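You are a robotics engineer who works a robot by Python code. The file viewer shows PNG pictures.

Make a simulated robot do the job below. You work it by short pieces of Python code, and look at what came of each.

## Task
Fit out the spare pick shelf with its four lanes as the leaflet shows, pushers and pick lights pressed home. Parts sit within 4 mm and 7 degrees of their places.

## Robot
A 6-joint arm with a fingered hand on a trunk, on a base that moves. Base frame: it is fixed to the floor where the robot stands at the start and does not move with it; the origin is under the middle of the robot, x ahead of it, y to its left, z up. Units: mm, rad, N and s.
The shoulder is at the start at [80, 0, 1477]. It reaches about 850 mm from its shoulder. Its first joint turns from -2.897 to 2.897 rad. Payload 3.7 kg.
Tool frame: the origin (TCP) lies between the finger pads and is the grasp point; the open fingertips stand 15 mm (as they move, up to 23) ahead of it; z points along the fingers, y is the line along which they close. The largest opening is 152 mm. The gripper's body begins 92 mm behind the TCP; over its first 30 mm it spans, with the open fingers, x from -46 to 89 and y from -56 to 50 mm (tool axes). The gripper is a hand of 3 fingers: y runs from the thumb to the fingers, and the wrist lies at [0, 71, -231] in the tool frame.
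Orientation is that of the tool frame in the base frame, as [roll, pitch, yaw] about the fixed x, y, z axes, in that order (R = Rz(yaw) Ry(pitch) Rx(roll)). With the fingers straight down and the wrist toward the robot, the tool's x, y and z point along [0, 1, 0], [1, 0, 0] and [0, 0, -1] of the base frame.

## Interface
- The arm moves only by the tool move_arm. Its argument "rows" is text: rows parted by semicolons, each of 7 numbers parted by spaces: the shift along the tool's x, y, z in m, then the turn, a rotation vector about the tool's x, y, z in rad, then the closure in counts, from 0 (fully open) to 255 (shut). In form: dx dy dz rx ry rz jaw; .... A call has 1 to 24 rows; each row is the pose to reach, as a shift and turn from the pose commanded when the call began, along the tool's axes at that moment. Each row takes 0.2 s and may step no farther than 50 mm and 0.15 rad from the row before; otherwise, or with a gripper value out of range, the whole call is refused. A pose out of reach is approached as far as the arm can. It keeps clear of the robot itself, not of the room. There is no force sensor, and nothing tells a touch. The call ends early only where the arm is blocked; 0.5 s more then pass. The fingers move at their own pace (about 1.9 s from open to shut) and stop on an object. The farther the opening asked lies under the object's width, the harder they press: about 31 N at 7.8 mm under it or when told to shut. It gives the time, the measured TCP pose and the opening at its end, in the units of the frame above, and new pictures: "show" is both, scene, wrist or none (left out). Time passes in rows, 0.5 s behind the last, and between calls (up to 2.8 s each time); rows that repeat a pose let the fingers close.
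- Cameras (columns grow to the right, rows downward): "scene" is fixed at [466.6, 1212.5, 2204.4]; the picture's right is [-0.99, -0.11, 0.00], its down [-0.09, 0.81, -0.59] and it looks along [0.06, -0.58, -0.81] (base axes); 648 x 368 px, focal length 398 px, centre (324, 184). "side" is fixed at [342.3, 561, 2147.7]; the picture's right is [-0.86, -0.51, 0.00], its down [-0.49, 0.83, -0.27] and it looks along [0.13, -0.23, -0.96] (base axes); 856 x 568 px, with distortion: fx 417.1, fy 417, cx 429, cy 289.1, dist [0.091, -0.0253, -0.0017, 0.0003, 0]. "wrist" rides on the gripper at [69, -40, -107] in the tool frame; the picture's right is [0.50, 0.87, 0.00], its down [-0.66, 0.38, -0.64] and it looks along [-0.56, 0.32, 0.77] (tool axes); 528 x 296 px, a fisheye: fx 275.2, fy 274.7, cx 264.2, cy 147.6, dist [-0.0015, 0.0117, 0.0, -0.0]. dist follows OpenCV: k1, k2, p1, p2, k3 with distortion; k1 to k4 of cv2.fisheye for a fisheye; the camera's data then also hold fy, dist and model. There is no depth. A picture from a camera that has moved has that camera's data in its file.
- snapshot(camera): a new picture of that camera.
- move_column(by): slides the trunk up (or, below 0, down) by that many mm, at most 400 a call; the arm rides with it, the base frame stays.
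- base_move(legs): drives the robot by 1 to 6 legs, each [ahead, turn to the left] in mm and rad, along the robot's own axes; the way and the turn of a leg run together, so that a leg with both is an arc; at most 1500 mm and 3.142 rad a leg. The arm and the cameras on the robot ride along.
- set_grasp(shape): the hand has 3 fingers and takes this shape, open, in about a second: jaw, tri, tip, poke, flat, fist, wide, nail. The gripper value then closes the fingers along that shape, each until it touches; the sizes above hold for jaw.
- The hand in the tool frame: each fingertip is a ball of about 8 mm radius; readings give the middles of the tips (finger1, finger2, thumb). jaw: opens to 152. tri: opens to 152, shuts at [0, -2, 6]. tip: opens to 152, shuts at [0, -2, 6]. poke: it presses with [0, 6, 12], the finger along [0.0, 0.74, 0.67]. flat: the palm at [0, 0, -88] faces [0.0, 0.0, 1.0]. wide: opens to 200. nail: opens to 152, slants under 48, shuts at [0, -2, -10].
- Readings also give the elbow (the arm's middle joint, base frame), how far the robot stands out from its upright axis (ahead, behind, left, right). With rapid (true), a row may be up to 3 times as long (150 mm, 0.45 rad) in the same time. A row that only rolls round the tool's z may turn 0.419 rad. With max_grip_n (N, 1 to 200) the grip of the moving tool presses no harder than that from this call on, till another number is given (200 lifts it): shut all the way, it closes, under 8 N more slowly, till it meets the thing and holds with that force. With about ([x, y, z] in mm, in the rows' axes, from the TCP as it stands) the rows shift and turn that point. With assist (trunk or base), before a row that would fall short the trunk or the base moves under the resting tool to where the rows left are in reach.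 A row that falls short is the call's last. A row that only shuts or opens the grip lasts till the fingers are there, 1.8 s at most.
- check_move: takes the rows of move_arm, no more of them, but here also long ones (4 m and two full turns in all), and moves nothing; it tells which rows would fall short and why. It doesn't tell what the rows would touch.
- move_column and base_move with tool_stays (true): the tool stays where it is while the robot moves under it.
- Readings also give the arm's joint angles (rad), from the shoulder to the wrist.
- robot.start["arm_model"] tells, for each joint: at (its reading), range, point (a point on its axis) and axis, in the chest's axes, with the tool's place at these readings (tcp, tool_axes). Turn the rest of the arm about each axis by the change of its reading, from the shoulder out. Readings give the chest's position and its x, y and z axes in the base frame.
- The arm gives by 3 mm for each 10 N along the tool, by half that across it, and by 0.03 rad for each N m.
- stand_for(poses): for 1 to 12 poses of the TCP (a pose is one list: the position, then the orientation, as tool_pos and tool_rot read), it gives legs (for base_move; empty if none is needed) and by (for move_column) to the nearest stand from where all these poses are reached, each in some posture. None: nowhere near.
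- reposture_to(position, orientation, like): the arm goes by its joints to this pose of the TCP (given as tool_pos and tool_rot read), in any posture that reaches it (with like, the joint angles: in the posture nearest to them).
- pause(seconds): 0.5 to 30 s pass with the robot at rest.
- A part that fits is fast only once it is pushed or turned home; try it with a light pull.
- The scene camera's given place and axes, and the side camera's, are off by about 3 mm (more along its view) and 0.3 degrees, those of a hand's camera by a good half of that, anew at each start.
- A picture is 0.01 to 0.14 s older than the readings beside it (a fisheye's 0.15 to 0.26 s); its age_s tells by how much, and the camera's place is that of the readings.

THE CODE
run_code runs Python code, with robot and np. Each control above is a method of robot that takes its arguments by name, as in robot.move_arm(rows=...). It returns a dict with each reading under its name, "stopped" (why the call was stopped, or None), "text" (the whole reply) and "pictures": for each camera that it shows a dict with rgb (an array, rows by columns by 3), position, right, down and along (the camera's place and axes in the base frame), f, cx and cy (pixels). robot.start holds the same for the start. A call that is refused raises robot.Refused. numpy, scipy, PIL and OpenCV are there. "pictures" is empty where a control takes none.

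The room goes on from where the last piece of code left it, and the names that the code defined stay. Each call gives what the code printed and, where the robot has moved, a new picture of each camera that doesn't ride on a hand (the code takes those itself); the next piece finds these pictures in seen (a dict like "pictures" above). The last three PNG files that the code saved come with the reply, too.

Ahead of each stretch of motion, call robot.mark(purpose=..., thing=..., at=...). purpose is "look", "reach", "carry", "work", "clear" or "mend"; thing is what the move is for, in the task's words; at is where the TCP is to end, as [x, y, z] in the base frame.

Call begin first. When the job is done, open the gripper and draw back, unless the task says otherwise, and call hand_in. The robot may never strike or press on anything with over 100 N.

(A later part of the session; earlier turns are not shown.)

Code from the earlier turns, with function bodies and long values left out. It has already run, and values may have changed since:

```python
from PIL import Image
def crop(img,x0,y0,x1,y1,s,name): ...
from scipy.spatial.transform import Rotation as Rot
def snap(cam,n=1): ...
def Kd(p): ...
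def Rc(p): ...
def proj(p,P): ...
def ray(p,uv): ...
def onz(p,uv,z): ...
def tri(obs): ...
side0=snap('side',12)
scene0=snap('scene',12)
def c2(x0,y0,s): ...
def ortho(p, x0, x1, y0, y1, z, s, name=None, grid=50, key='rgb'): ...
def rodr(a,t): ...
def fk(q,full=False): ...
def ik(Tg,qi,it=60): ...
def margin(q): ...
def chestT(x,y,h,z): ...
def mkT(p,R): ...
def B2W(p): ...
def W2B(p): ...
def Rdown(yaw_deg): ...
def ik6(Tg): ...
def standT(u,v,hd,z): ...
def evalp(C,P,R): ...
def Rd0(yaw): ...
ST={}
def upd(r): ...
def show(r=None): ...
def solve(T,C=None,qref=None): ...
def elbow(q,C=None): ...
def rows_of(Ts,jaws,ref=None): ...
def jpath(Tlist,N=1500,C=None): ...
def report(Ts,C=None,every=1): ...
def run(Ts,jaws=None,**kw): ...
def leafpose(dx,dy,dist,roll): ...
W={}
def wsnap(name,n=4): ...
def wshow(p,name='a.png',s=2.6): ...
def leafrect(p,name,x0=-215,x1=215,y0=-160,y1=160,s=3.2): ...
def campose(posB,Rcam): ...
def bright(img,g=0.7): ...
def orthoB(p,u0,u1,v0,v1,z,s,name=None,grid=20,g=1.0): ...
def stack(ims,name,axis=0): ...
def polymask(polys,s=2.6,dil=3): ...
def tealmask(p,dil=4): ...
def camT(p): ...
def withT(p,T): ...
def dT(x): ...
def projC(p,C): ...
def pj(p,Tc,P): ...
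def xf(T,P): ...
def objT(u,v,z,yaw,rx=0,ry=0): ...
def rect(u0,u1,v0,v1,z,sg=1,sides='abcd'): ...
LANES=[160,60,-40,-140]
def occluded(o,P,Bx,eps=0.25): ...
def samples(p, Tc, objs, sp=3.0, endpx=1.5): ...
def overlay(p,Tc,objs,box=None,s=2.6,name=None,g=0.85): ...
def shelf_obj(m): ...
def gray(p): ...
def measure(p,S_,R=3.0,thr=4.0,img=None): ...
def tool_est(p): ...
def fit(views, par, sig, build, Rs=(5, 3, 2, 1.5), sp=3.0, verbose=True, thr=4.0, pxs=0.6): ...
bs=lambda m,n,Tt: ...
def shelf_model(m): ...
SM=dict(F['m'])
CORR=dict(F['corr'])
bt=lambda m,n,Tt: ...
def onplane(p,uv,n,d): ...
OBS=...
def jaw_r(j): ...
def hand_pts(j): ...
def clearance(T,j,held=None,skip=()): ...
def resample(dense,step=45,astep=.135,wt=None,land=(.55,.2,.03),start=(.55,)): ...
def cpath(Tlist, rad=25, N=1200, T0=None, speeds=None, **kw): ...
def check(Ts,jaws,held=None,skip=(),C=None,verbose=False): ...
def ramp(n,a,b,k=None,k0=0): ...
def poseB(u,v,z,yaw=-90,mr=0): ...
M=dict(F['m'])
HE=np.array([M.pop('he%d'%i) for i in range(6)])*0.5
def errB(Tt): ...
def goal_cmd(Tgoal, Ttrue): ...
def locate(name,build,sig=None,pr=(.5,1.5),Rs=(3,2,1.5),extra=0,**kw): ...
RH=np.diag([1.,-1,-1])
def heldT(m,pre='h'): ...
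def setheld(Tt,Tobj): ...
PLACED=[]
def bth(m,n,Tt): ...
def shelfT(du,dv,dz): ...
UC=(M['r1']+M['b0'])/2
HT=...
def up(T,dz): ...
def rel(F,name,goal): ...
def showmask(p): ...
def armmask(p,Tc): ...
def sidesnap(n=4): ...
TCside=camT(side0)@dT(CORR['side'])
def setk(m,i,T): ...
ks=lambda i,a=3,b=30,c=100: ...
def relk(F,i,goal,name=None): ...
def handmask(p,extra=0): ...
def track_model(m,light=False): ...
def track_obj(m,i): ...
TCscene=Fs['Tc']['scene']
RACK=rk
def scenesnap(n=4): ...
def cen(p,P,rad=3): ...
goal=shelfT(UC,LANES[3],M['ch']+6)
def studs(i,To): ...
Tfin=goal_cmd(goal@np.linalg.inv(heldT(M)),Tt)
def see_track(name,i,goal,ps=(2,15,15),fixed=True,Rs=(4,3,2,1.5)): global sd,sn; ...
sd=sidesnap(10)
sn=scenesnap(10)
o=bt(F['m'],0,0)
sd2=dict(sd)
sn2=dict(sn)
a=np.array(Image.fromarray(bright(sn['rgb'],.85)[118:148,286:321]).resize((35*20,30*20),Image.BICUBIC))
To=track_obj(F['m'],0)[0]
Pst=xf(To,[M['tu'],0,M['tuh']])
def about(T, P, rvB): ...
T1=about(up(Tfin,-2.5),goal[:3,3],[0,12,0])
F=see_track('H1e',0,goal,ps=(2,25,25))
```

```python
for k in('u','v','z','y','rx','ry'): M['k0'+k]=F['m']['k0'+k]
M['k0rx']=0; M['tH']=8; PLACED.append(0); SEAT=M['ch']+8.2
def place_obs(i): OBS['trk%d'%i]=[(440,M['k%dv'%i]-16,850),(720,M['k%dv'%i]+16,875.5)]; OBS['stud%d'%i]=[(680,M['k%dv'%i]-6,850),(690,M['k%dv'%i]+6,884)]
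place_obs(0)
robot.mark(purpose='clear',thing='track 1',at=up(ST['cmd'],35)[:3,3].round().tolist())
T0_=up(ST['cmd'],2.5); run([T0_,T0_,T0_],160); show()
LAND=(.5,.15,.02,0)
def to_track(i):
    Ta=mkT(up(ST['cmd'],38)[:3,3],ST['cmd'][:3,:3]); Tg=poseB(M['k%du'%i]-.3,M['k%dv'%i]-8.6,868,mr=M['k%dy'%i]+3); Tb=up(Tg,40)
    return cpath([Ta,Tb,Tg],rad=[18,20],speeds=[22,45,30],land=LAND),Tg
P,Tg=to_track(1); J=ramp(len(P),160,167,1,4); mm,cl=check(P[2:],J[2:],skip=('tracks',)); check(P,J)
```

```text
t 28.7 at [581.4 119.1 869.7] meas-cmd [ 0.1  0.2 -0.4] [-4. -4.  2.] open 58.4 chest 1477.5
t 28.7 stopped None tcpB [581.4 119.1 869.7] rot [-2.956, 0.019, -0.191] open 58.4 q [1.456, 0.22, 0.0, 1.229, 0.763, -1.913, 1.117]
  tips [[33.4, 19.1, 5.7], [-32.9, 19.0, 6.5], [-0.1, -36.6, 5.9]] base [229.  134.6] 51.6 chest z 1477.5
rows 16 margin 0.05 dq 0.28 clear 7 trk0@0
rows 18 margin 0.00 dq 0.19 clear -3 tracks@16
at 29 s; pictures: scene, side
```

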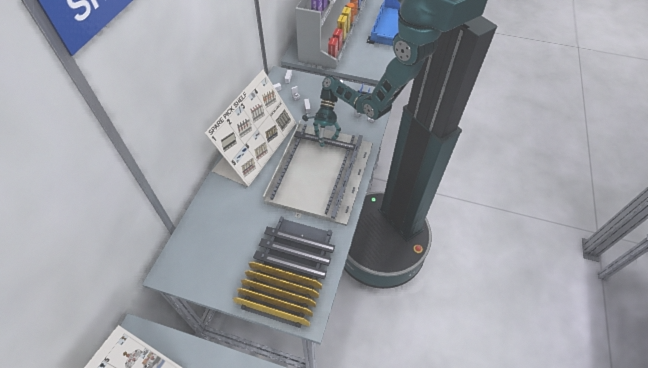

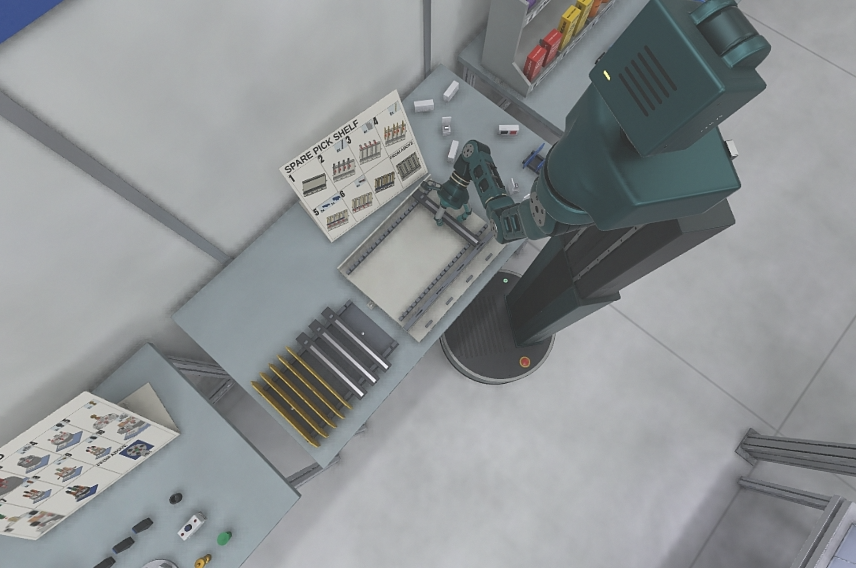

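```python
def hand_pts(j):
    r=jaw_r(j); P=[]; rm=np.interp(r,[8,12,32,40,84],[53,55,62,65,71]); rd=np.interp(r,[8,12,32,84],[9,11,11,0])
    for a in np.radians([30,150,270]):
        d=np.array([np.cos(a),np.sin(a),0])
        P+=[(*(d*(r+.5)+[0,0,6]),8.5),(*(d*(r+1+rd)+[0,0,-15]),10),(*(d*((r+1+rd+rm)/2)+[0,0,-30]),10),(*(d*rm+[0,0,-46]),11.5)]
    P+=[(69,-40,-112,22),(0,0,-125,55),(0,40,-190,55),(0,71,-231,60)]
    return np.array(P)
def to_track(i,z=868):
    Tg=poseB(M['k%du'%i]-.3,M['k%dv'%i]-8.6,z,mr=M['k%dy'%i]+3); Tb=up(Tg,908-z); Ta=mkT(up(ST['cmd'],38)[:3,3],Tg[:3,:3])
    return cpath([Ta,Tb,Tg],rad=[18,20],speeds=[22,45,30],land=LAND),Tg
P,Tg=to_track(1); J=[160]*3+[167]*(len(P)-3); mm,cl=check(P,J,skip=('trk0',)); assert mm>.03
robot.mark(purpose='reach',thing='track 2',at=up(Tg,-22)[:3,3].round().tolist())
run(P,J); show(); wsnap('G2',4)
F=locate('G2',bt,dict(k1u=1,k1v=1,k1y=4),pr=(.8,3)); print(errB(F['Tt']['G2'])); overlay(W['G2'],F['Tc']['G2'],bt(F['m'],0,0),name='a.png',g=.7);
```

```text
rows 19 margin 0.07 dq 0.19 clear 4 tracks@17
t 32.6 at [528.5 612.  868.4] meas-cmd [-0.8  1.2  0.4] [ 1.  1. -3.] open 51.3 chest 1477.5
t 32.6 stopped None tcpB [528.5 612.  868.4] rot [-3.141, 0.001, -0.192] open 51.3 q [-0.035, 0.429, 0.0, 0.962, 0.525, -0.869, 2.269]
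  tips [[29.9, 16.7, 5.6], [-30.9, 16.4, 6.2], [0.7, -35.4, 6.0]] base [229.  134.6] 51.6 chest z 1477.5
k1u=529.68(0.37) k1v=619.37(0.13) k1y=-3.22(1.34)
   G2 n 1397 med 0.19 corr [-0.8  0.9 -0.2 -1.1 -1.4 -2.7]
(array([-1.22,  0.08,  1.39]), array([-1.7,  2.9, -0.4]))
at 33 s; pictures: scene, side, a.png
```

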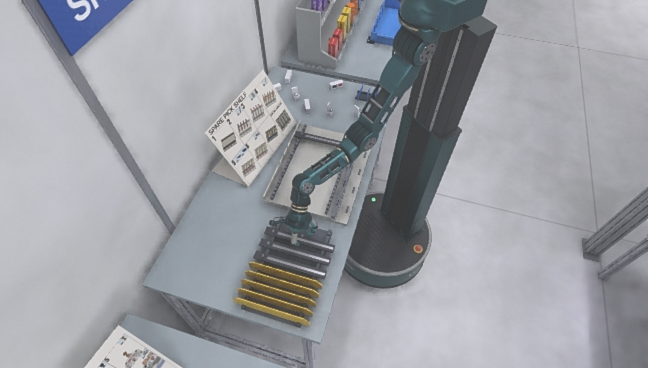

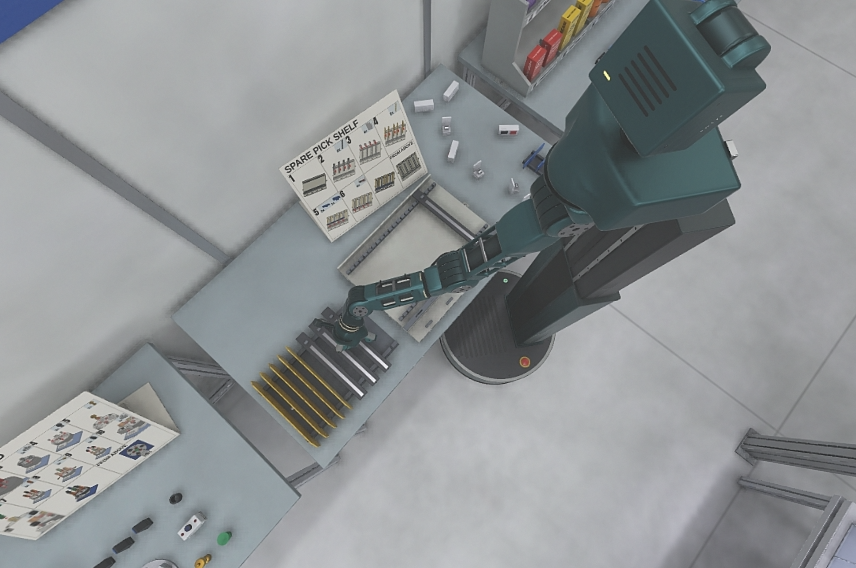

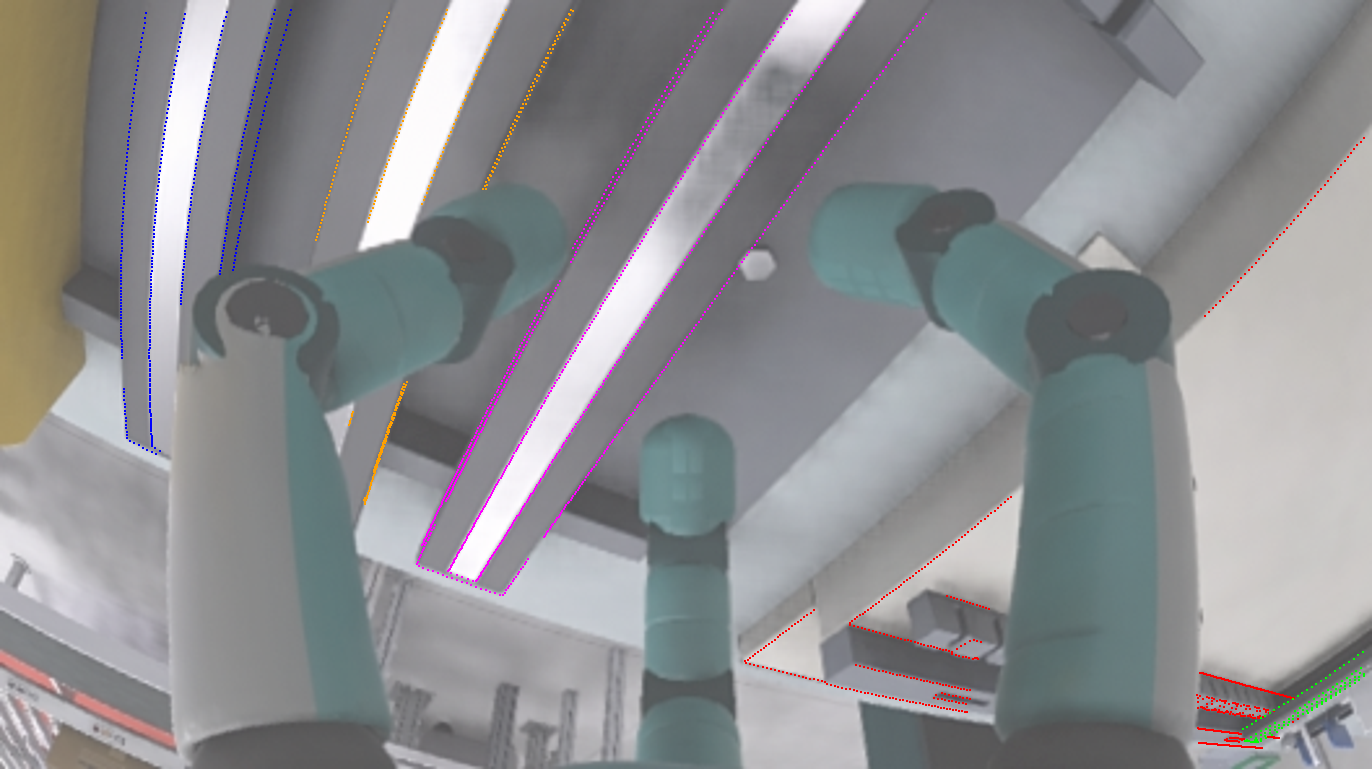

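```python
def pick_track(i,F,name,j=186,fN=10,dz=0):
    Tt=F['Tt'][name]; To=track_obj(F['m'],i)[0]
    Tg=goal_cmd(To@np.linalg.inv(mkT([0,-8.1,dz],RH)),Tt); Tg[:3,:3]=ST['cmd'][:3,:3] if np.linalg.norm(Rot.from_matrix(Tg[:3,:3]@ST['cmd'][:3,:3].T).as_rotvec())<.005 else Tg[:3,:3]
    off=np.linalg.inv(ST['cmd'])@Tt
    P=cpath([Tg],step=12,land=(.35,),start=()); run(P+[Tg],[167]*len(P)+[j],max_grip_n=fN); show()
    setheld(Tg@off,To); return Tg
Tg=pick_track(1,F,'G2'); RACK.remove(1)
goal=shelfT(UC,LANES[2],SEAT); Tpl=goal@np.linalg.inv(heldT(M))
robot.mark(purpose='carry',thing='track 2',at=Tpl[:3,3].round().tolist())
def carry_track(Tpl,dz=16):
    Ta=up(ST['cmd'],905-ST['cmd'][2,3]); Tb=up(Tpl,30); Tb[:3,3]+=B2W([-2,25,0]); Tc_=up(Tpl,dz); Tc_[:3,3]+=B2W([1,-.4,0])
    P=cpath([Ta,Tb,Tc_],rad=[22,20],speeds=[25,45,22],land=LAND); mm,cl=check(P,170,HT,skip=('tracks','trackstuds','back')); assert mm>.03 and cl>5; return P
run(carry_track(Tpl),186); show(); wsnap('H2',6); W['H2']['mask']=handmask(W['H2'])
F=see_track('H2',1,goal,ps=(2,20,60),Rs=(6,4,3,2,1.5))
```

```text
t 34.8 at [530.9 609.2 846.7] meas-cmd [ 0.  -2.   1.1] [-3.  4.  1.] open 43.3 chest 1477.5
t 34.8 stopped None tcpB [530.9 609.2 846.7] rot [3.14, 0.001, -0.192] open 43.3 q [-0.031, 0.475, 0.0, 0.789, 0.588, -0.764, 2.175]
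  tips [[22.5, 12.8, 4.7], [-21.9, 13.5, 5.1], [0.4, -31.7, 6.9]] base [229.  134.6] 51.6 chest z 1477.5
rows 16 margin 0.28 dq 0.17 clear 2 front@14
Traceback (most recent call last):
  File "code47", line 14, in <module>
    run(carry_track(Tpl),186); show(); wsnap('H2',6); W['H2']['mask']=handmask(W['H2'])
        ~~~~~~~~~~~^^^^^
  File "code47", line 13, in carry_track
    P=cpath([Ta,Tb,Tc_],rad=[22,20],speeds=[25,45,22],land=LAND); mm,cl=check(P,170,HT,skip=('tracks','trackstuds','back')); assert mm>.03 and cl>5; return P
                                                                                                                                    ^^^^^^^^^^^^^^^
AssertionError
at 35 s; pictures: scene, side
```

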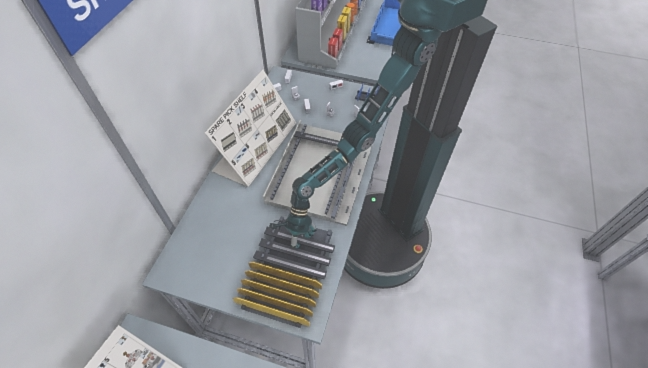

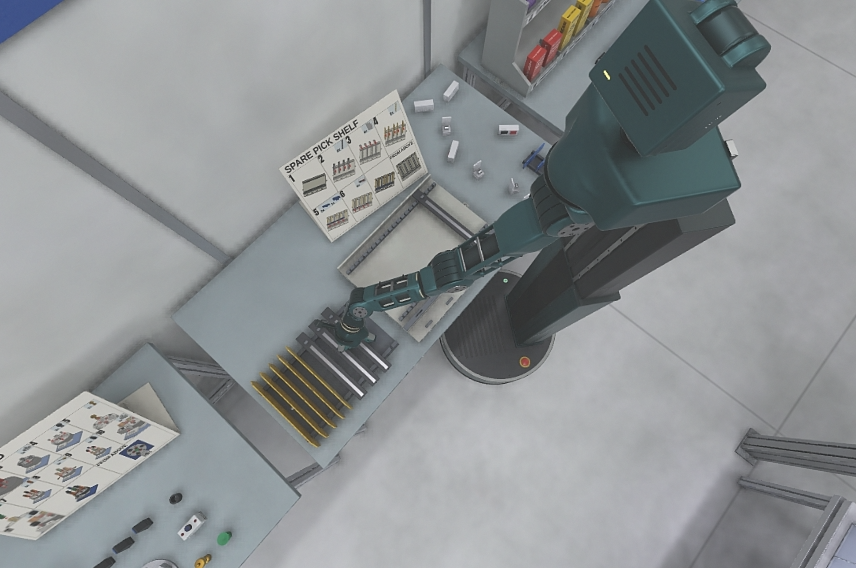

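```python
HT=np.array([(x,-9,z,r) for x in np.linspace(-132,132,12) for z,r in((4,5),(12,4))]+[(x,y,4,4) for x in np.linspace(-135,135,12) for y in(-21,3)])
M['hy']-=1.5; Tpl=goal@np.linalg.inv(heldT(M))
run(carry_track(Tpl),186); show(); wsnap('H2',6); W['H2']['mask']=handmask(W['H2'])
F=see_track('H2',1,goal,ps=(2,20,60),Rs=(6,4,3,2,1.5))
```

```text
rows 16 margin 0.28 dq 0.17 clear 7 front@14
t 38.4 at [581.4 220.3 890.1] meas-cmd [ 0.1 -1.4 -0.6] [-2.  1.  1.] open 43.0 chest 1477.5
t 38.4 stopped None tcpB [581.4 220.3 890.1] rot [3.14, 0.001, -0.19] open 43.0 q [1.054, 0.03, 0.0, 1.618, 0.696, -1.731, 1.503]
  tips [[20.9, 11.9, 4.6], [-21.5, 11.8, 4.0], [0.8, -32.4, 6.0]] base [229.  134.6] 51.6 chest z 1477.5
k1u=581.24(0.57) k1v=232.78(0.21) k1z=891.92(0.44) k1y=-2.14(1.64) k1ry=1.74(3.94) k1rx=-64.29(14.40)
   H2 n 2243 med 0.29 corr [-0.8 -0.1 -0.1 -0.8  0.5 -3.8]
   side n 966 med 0.17 corr [ 0.  -0.   0.1  0.   0.   0. ]
   scene n 791 med 0.17 corr [ 0.  -0.  -0.   0.1  0.  -0. ]
part against its place: mm [ 0.87  1.07 17.23] mrad [-64.3   1.8  -1.1] (array([-1.27,  0.27,  0.06]), array([-2.6,  1.4,  3.8]))
in hand [  1.2 -10.8  -1.2] [-62.  -0.   5.]
at 38 s; pictures: scene, side, a.png
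```

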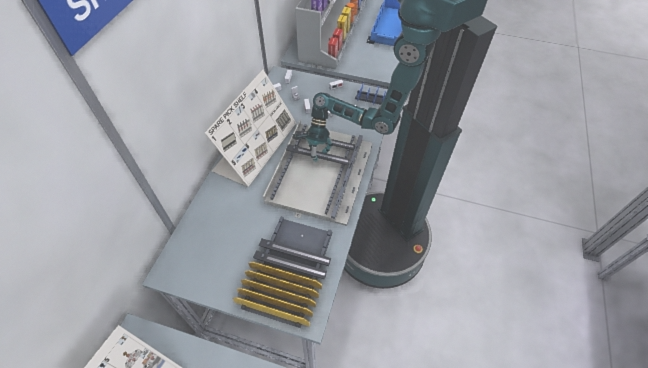

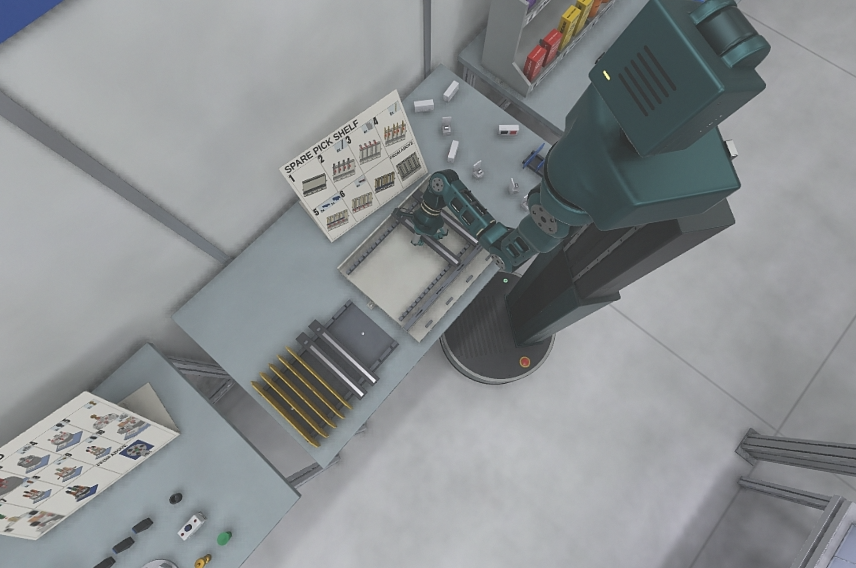

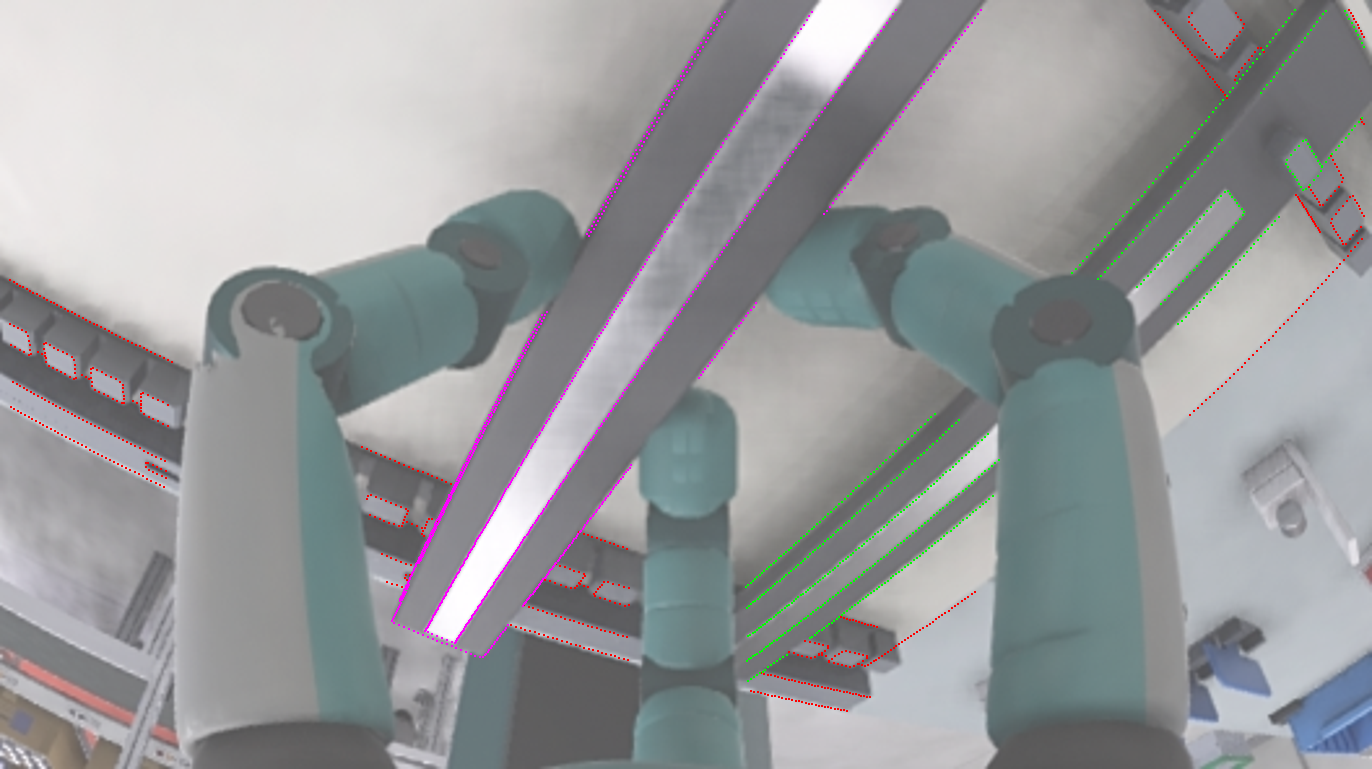

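```python
Fh2=F; mH2=dict(F['m'])
def occ(o): return (o[0],np.zeros((0,3,3)),o[2])
HOLD={}
mh=dict(M); mh.update(hx=.3,hy=-12.8,hz=-1.3,hrx=-190,hry=15,hrz=-2)
def bglob(m,n,Tt):
    o=[shelf_obj(m)]
    if n in('H1b','H1c','H1d','H1e'):
        E,Bx=track_model(m); Bx=Bx.copy(); Bx[0,0]-=[3,2,2]; Bx[0,1]+=[3,2,2]; o.append((Tt@heldT(mh),np.zeros((0,3,3)),Bx))
    if n=='H2': o+=[track_obj(m,0),track_obj(m,1)]
    return o
m=dict(mH2); m.update({'he%d'%i:HE[i] for i in range(6)})
sig={k:.5 for k in SM}; sig.update(u=1,v=1,z=1,yaw=2); sig.update({'he%d'%i:(1 if i<3 else 3) for i in range(6)}); sig.update(ks(0,1,3,10)); sig.update(ks(1,1,5,30)); sig.update(tW=.3,tH=.5,tsw=.2,tu=.5,tuh=.7,ts1=.5)
for n in('G1b','G2'): W[n]['mask']=handmask(W[n])
V=[(n,W[n],(.5,1.5)) for n in('S2c','G1b','G2','H1b','H1c','H1d','H1e','H2')]+[('S1',W['S1'],(3,8),CORR['S1']),('S2',W['S2'],(3,8),CORR['S2'])]
import time; t0=time.time(); FG=fit(V,m,sig,bglob,Rs=(2.5,1.5,1.5),thr=3); print(time.time()-t0)
overlay(W['H2'],FG['Tc']['H2'],bglob(FG['m'],'H2',FG['Tt']['H2']),box=(380,0,528,130),s=8,name='a.png',g=.7)
overlay(W['H2'],FG['Tc']['H2'],bglob(FG['m'],'H2',FG['Tt']['H2']),box=(125,150,360,285),s=6,name='b.png',g=.7);
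```

```text
u=579.12(0.52) v=271.33(0.53) z=850.11(0.50) yaw=-2.18(0.95) cu=115.19(0.08) cw=10.24(0.07) tw=13.26(0.09) ch=15.99(0.08) hw=224.30(0.11) r0=-155.32(0.18) r1=-139.29(0.13) rh=16.03(0.10) su=-147.27(0.15) sw=4.08(0.14) sl=31.60(0.29) lu=-188.92(0.24) lw=6.89(0.25) ll=29.15(0.40) b0=141.75(0.16) b1=147.09(0.23) bh=24.66(0.25) pf=-203.90(0.28) lz=-15.90(0.24) lt=-9.04(0.28) he0=0.10(0.56) he1=-0.22(0.51) he2=1.10(0.53) he3=-0.64(0.82) he4=1.82(0.90) he5=-0.76(0.90) k0u=581.39(0.59) k0v=132.26(0.69) k0z=875.12(0.66) k0y=2.70(2.30) k0ry=-2.89(2.10) k0rx=5.55(7.05) k1u=581.64(0.88) k1v=232.54(0.53) k1z=891.74(0.64) k1y=-3.13(1.68) k1ry=1.46(3.58) k1rx=-66.08(14.23) tW=31.04(0.17) tH=7.52(0.42) tsw=9.93(0.14) tu=104.27(0.26) tuh=8.83(0.30) ts1=87.43(0.30)
   S2c n 723 med 0.08 corr [ 0.2 -0.  -0.2 -0.7  0.4  0.5]
   G1b n 494 med 0.11 corr [-0.   0.6 -0.   0.1  0.7  1.1]
   G2 n 409 med 0.11 corr [ 0.   0.7 -0.5 -0.4 -1.  -0.6]
   H1b n 339 med 0.09 corr [ 0.6 -0.3  0.8  0.2  0.3 -0.2]
   H1c n 342 med 0.10 corr [-0.7 -0.3 -0.6  0.6 -0.7 -0.1]
   H1d n 341 med 0.10 corr [-0.1  0.3  0.5 -0.2  1.   0.1]
   H1e n 344 med 0.09 corr [ 0.3 -0.7  0.3 -0.   0.2  0.3]
   H2 n 1494 med 0.23 corr [-0.5 -0.2 -0.3  0.2 -1.2 -1.3]
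   S1 n 666 med 0.08 corr [ 1.5  1.1  2.2  4.2 13.  -7.5]
   S2 n 737 med 0.07 corr [ 0.7  1.4  0.2 -8.3 -3.4  4.7]
4.035573959350586
at 38 s; pictures: a.png, b.png
```

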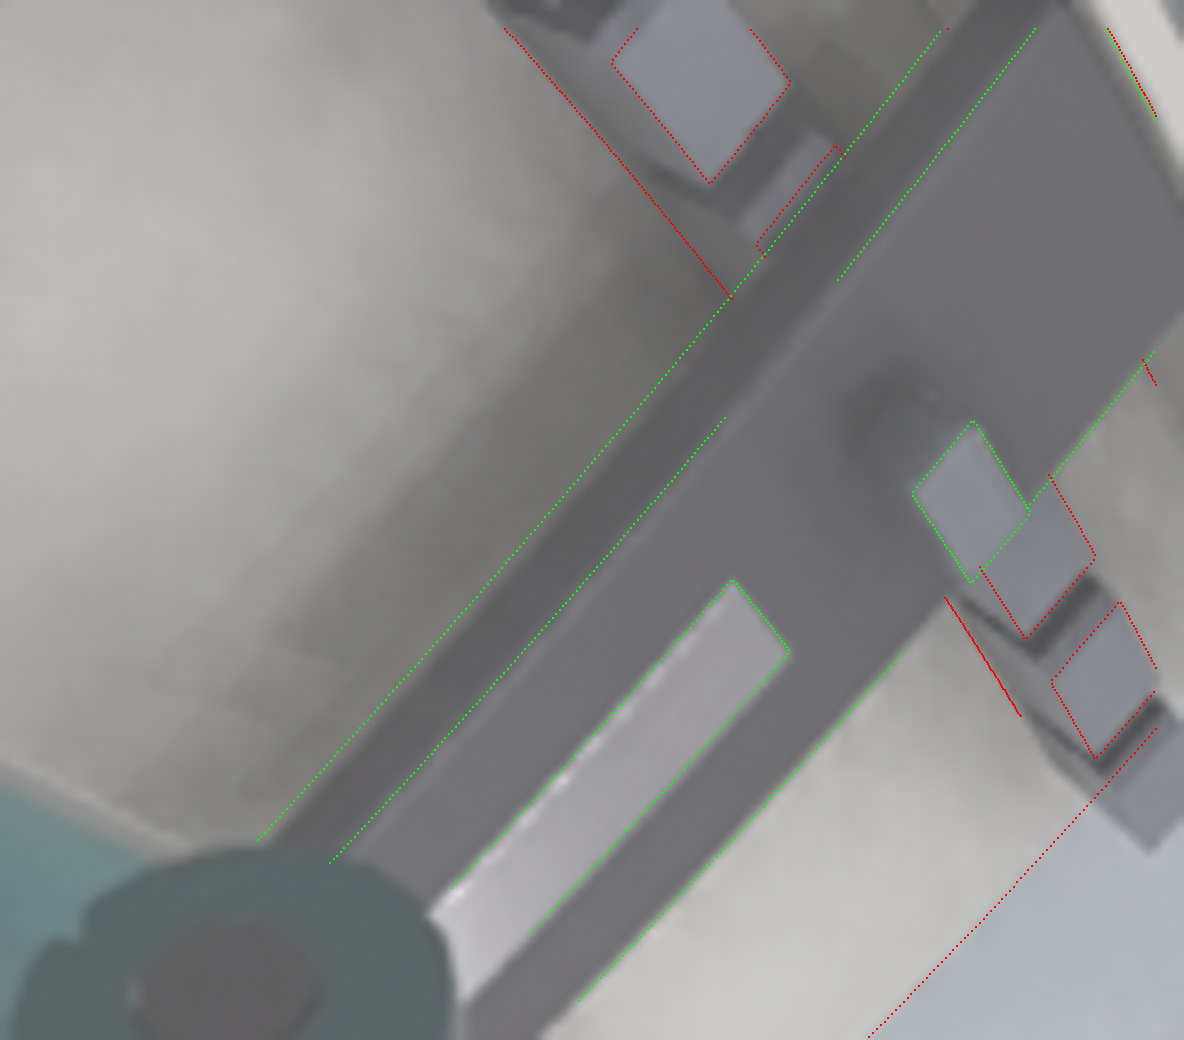

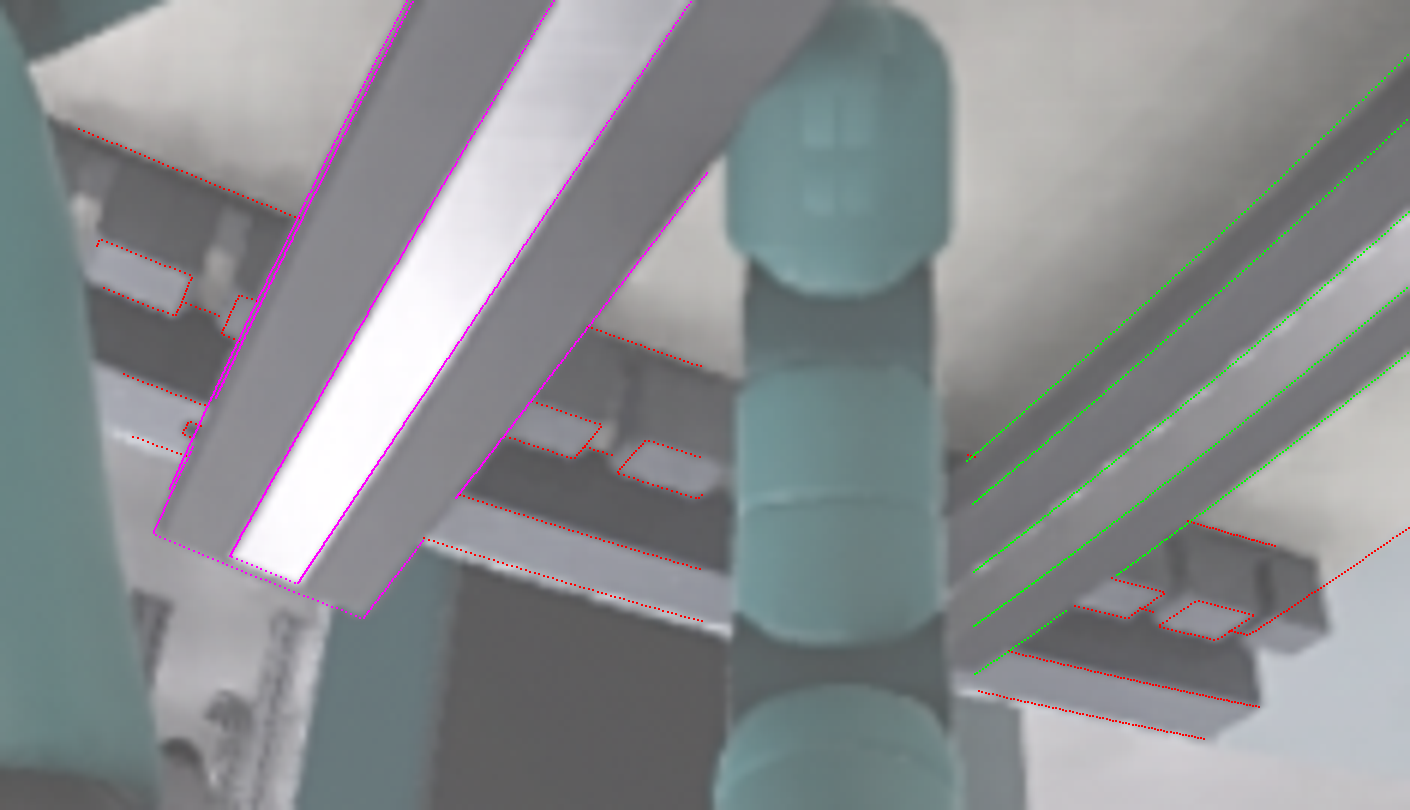

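```python
g=FG['m']
for k in list(SM)+['tW','tsw','tu','tuh','ts1']: M[k]=g[k]
HE=np.array([g['he%d'%i] for i in range(6)])
for k in('u','v','z','y','ry'): M['k0'+k]=g['k0'+k]
M['tz']-=.4
TCside=fit([('side',side0,(4,6))],M,{'yaw':.01},bs,Rs=(3,2,1.5,1.5),sp=1.5)['Tc']['side']
TCscene=fit([('scene',scene0,(4,6))],M,{'yaw':.01},bs,Rs=(3,2,1.5,1.5),sp=1.5)['Tc']['scene']
UC=(M['r1']+M['b0'])/2; SEAT=M['ch']+8.4
def lower_track(F,name,i,goal,j=186,over=1.5):
    Tt=F['Tt'][name]; setheld(Tt,track_obj(F['m'],i)[0])
    Tfin=goal_cmd(goal@dT([0,.25,0,0,0,0])@np.linalg.inv(heldT(M)),Tt)
    run([up(Tfin,dz) for dz in(14,11.5,9,6.5,4,1.5,-over,-over-.1)],j); return Tfin
goal=shelfT(UC,LANES[2],SEAT); Tfin=lower_track(FG,'H2',1,goal)
wsnap('H2b',6); W['H2b']['mask']=handmask(W['H2b']); F=see_track('H2b',1,goal,ps=(2,20,30))
```

```text
yaw=-2.18(0.01)
   side n 977 med 0.14 corr [ 2.3  1.7 -0.4 -1.7  0.5  0.4]
yaw=-2.18(0.01)
   scene n 660 med 0.21 corr [ 0.2 -0.2  2.2 -2.5  0.5 -1.4]
t 40.5 at [578.8 220.8 874.8] meas-cmd [-1.2  0.   3.6] [-2. -0. -3.] open 42.5 chest 1477.5
k1u=581.00(0.54) k1v=232.13(0.18) k1z=874.72(0.46) k1y=-3.96(1.48) k1ry=2.15(4.04) k1rx=-21.25(13.32)
   H2b n 2162 med 0.23 corr [-0.  -0.5  0.7 -0.3  1.6 -2.5]
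   side n 1002 med 0.18 corr [-0.   0.   0.1 -0.  -0.1  0. ]
   scene n 799 med 0.18 corr [-0. -0. -0.  0. -0. -0.]
part against its place: mm [0.74 0.81 0.23] mrad [-21.3   2.2  -1.8] (array([-0.54,  0.85,  1.68]), array([-2.9, -1.2,  0.2]))
in hand [  1.6 -10.6  -1.2] [-84.  -5.   4.]
at 40 s; pictures: scene, side, a.png
```

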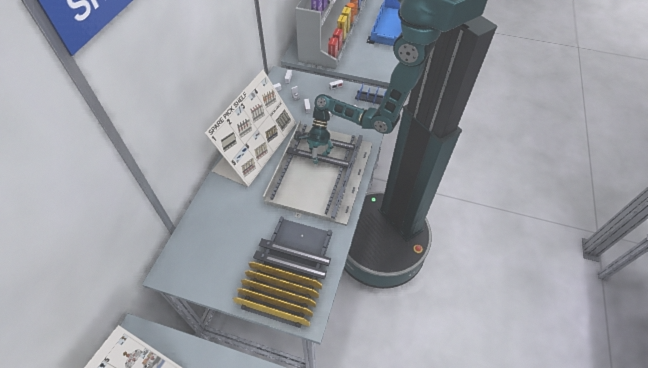

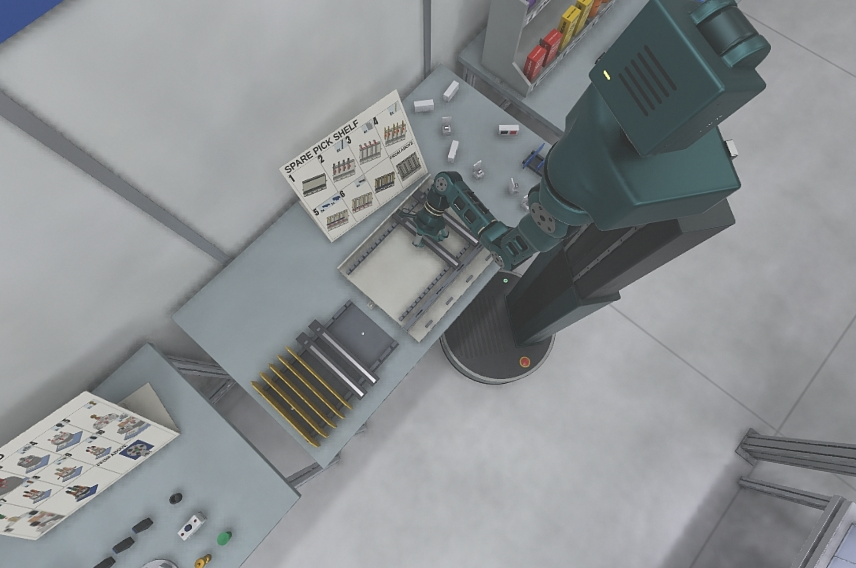

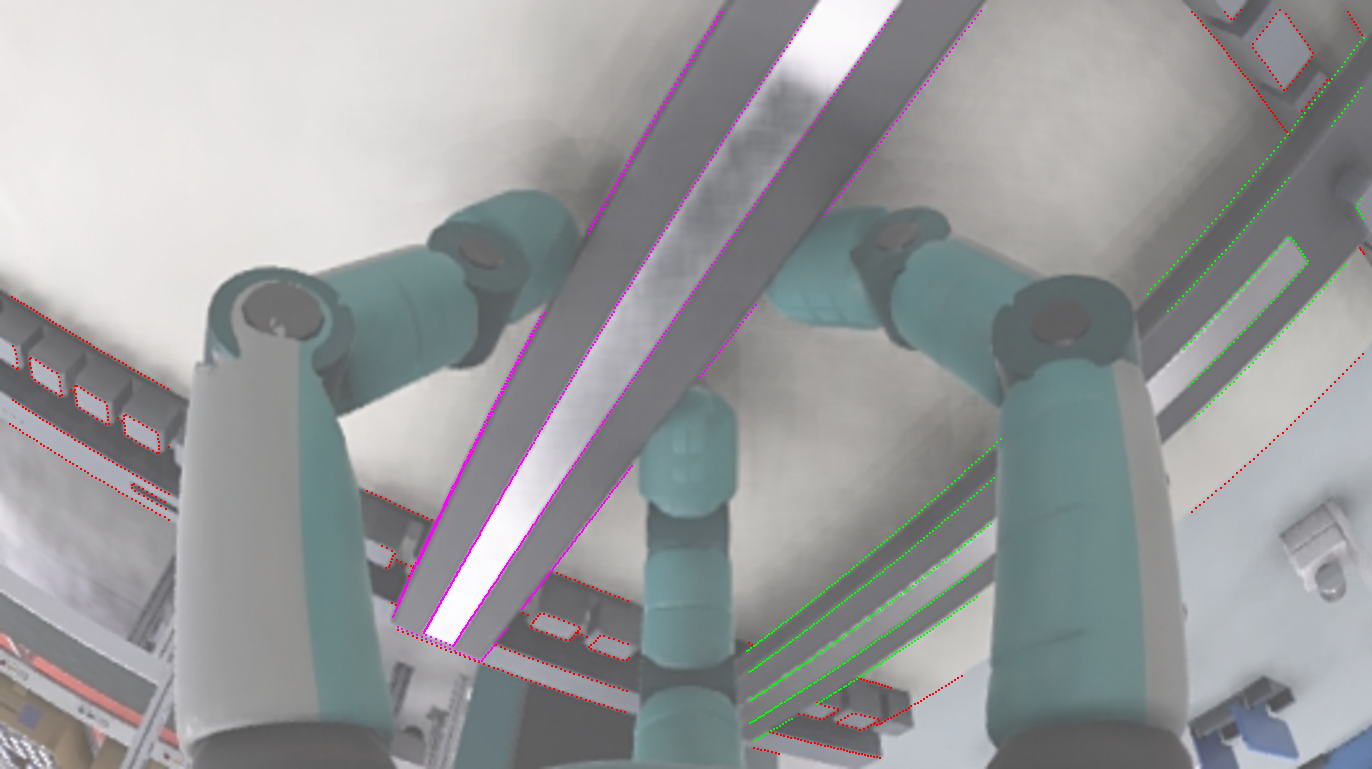

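```python
def done_track(F,i):
    for k in('u','v','z','y'): M['k%d'%i+k]=F['m']['k%d'%i+k]
    M['k%drx'%i]=0; M['k%dry'%i]=0; PLACED.append(i); place_obs(i)
done_track(F,1)
for dzc in(0,-50,-100,-120,-140,-160,-180):
    C=up(ST['C'],dzc); out=[]
    for u,v,z in((529,665,915),(529,665,847),(529,719,847),(529,719,905),(580,321,875),(580,321,912),(580,421,912)):
        q=solve(poseB(u,v,z),C); out.append(None if q is None else round(margin(q),2))
    print(dzc,out)
```

```text
0 [np.float64(0.61), None, None, None, np.float64(0.53), np.float64(0.42), np.float64(0.62)]
-50 [np.float64(0.51), np.float64(0.67), None, np.float64(0.56), np.float64(0.39), np.float64(0.28), np.float64(0.47)]
-100 [np.float64(0.43), np.float64(0.54), np.float64(0.58), np.float64(0.45), np.float64(0.24), np.float64(0.14), np.float64(0.32)]
-120 [np.float64(0.41), np.float64(0.5), np.float64(0.52), np.float64(0.42), np.float64(0.18), np.float64(0.08), np.float64(0.26)]
-140 [np.float64(0.38), np.float64(0.47), np.float64(0.48), np.float64(0.39), np.float64(0.13), np.float64(0.02), np.float64(0.2)]
-160 [np.float64(0.36), np.float64(0.44), np.float64(0.45), np.float64(0.37), np.float64(0.07), np.float64(-0.03), np.float64(0.14)]
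-180 [np.float64(0.34), np.float64(0.42), np.float64(0.42), np.float64(0.35), np.float64(0.01), np.float64(-0.09), np.float64(0.08)]
at 40 s; pictures: none, as the robot has not moved
```

```python
def release_track(name,dz=1.5):
    robot.mark(purpose='clear',thing=name,at=up(ST['cmd'],35)[:3,3].round().tolist())
    T0_=up(ST['cmd'],dz); run([T0_,T0_],167)
def column(by,stay=True):
    off=ST['cmd'][:3,3]-ST['T'][:3,3]; Rc_=ST['cmd'][:3,:3].copy(); old=ST['T'].copy(); c0=ST['cmd'].copy()
    r=upd(robot.move_column(by=by,tool_stays=stay)); show()
    ST['cmd']=c0 if stay else up(c0,by)
    print('meas-cmd',errB(ST['T']))
release_track('track 2')
Tg=poseB(M['k2u']+.5,M['k2v']-8.6,915,mr=M['k2y']+1); Ta=mkT(up(ST['cmd'],36)[:3,3],Tg[:3,:3])
P=cpath([Ta,Tg],rad=18,speeds=[22,45],land=(.5,.15)); mm,cl=check(P,167,skip=('trk1',)); assert mm>.03 and cl>5
robot.mark(purpose='reach',thing='track 3',at=up(Tg,-68)[:3,3].round().tolist())
run(P,167); column(-100)
P=cpath([up(Tg,-47)],step=25,land=LAND); run(P,167); wsnap('G3',4)
F=locate('G3',bt,dict(k2u=1,k2v=1,k2y=4),pr=(.8,3)); print(errB(F['Tt']['G3'])); overlay(W['G3'],F['Tc']['G3'],bt(F['m'],0,0),name='a.png',g=.7);
```

```text
t 41.4 at [578.4 221.  874.5] meas-cmd [-1.6  0.1  1.8] [-2.  2. -1.] open 52.8 chest 1477.5
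rows 14 margin 0.25 dq 0.18 clear 18 deck@0
t 44.4 at [531.4 666.8 915. ] meas-cmd [1.2 2.  0. ] [-4.  1. -1.] open 53.2 chest 1477.5
t 46.5 stopped None tcpB [531.5 666.9 915. ] rot [3.14, 0.001, -0.19] open 53.2 q [-0.099, 0.559, 0.0, 1.297, 0.374, -1.264, 2.566]
  tips [[29.7, 16.1, 5.7], [-29.5, 17.2, 6.1], [-0.1, -35.4, 6.3]] base [229.  134.6] 51.6 chest z 1376.4
meas-cmd (array([1.28, 2.1 , 0.  ]), array([-1.6,  1. ,  0.7]))
t 47.9 at [530.3 666.3 868. ] meas-cmd [0.1 1.5 0. ] [-2.  1.  1.] open 53.2 chest 1376.5
k2u=529.62(0.51) k2v=673.89(0.14) k2y=-2.24(1.46)
   G3 n 1125 med 0.25 corr [ 1.1 -0.2 -0.6  0.6 -0.3 -1.1]
(array([ 1.4 ,  2.16, -0.08]), array([-1.2,  2.1,  1. ]))
at 48 s; pictures: scene, side, a.png
```

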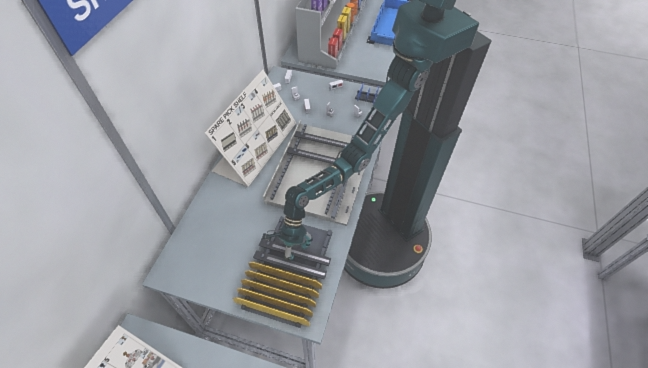

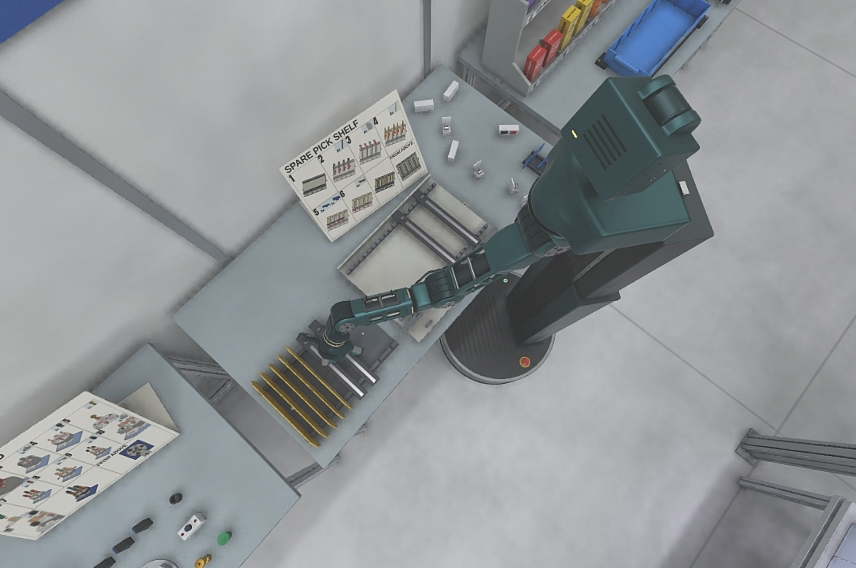

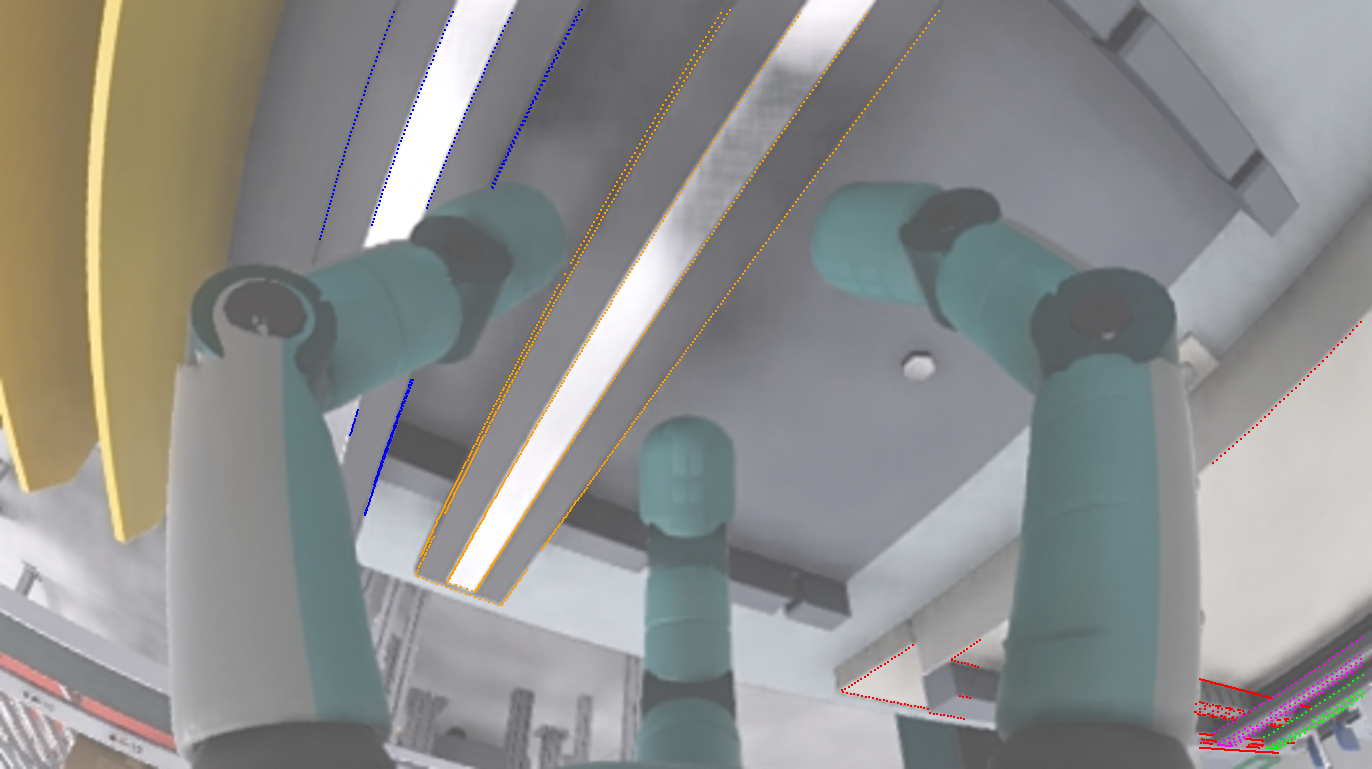

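```python
def do_track(i,lane,F,gname,hname):
    global goal
    Tt=F['Tt'][gname]; off=Tt[:3,3]-ST['cmd'][:3,3]
    pick_track(i,F,gname); RACK.remove(i); M['hy']=-10.6; M['hz']=-1; M['hrx']=-65; M['hry']=0; M['hrz']=3
    goal=shelfT(UC,LANES[lane],SEAT); Tpl=goal@np.linalg.inv(heldT(M)); Tpl[:3,3]-=off*.5+B2W([.8,-.6,0])
    robot.mark(purpose='carry',thing='track %d'%(i+1),at=Tpl[:3,3].round().tolist())
    run(carry_track(Tpl),186); show(); wsnap(hname,6); W[hname]['mask']=handmask(W[hname])
    return see_track(hname,i,goal,ps=(2,20,60),Rs=(6,4,3,2,1.5))
F=do_track(2,1,F,'G3','H3')
```

```text
t 49.9 at [529.8 664.9 844.8] meas-cmd [ 1.6  1.3 -1.9] [-2.  1. -1.] open 43.9 chest 1376.5
t 49.9 stopped None tcpB [529.8 664.9 844.8] rot [3.14, 0.001, -0.192] open 43.9 q [-0.103, 0.545, 0.0, 1.058, 0.417, -1.03, 2.463]
  tips [[22.5, 13.4, 4.4], [-23.4, 12.8, 5.4], [0.2, -32.1, 7.0]] base [229.  134.6] 51.6 chest z 1376.5
rows 15 margin 0.21 dq 0.17 clear 6 front@13
t 53.4 at [579.8 320.8 887.5] meas-cmd [-0.2  0.9 -1.4] [-1.  0. -3.] open 42.6 chest 1376.5
t 53.4 stopped None tcpB [579.8 320.8 887.5] rot [-3.078, 0.0, -0.192] open 42.6 q [0.78, 0.054, 0.0, 1.943, 0.782, -1.796, 1.953]
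  tips [[22.6, 13.3, 4.5], [-21.6, 12.5, 4.7], [0.9, -32.3, 7.1]] base [229.  134.6] 51.6 chest z 1376.5
k2u=580.58(0.59) k2v=331.39(0.17) k2z=889.94(0.45) k2y=0.54(1.53) k2ry=-6.69(4.08) k2rx=-4.60(15.34)
   H3 n 2533 med 0.24 corr [ 1.  -0.   0.  -0.8  1.3 -4.1]
   side n 779 med 0.17 corr [-0.   0.1  0.1 -0.1 -0.1  0. ]
   scene n 629 med 0.17 corr [-0.  -0.   0.   0.1  0.  -0. ]
part against its place: mm [ 0.11  0.07 15.44] mrad [-4.6 -6.7  2.7] (array([ 1.06,  1.42, -0.98]), array([-1.8, -0.8,  0.7]))
in hand [ -0.4 -10.2  -1.4] [-68.   6.   1.]
at 53 s; pictures: scene, side, a.png
```

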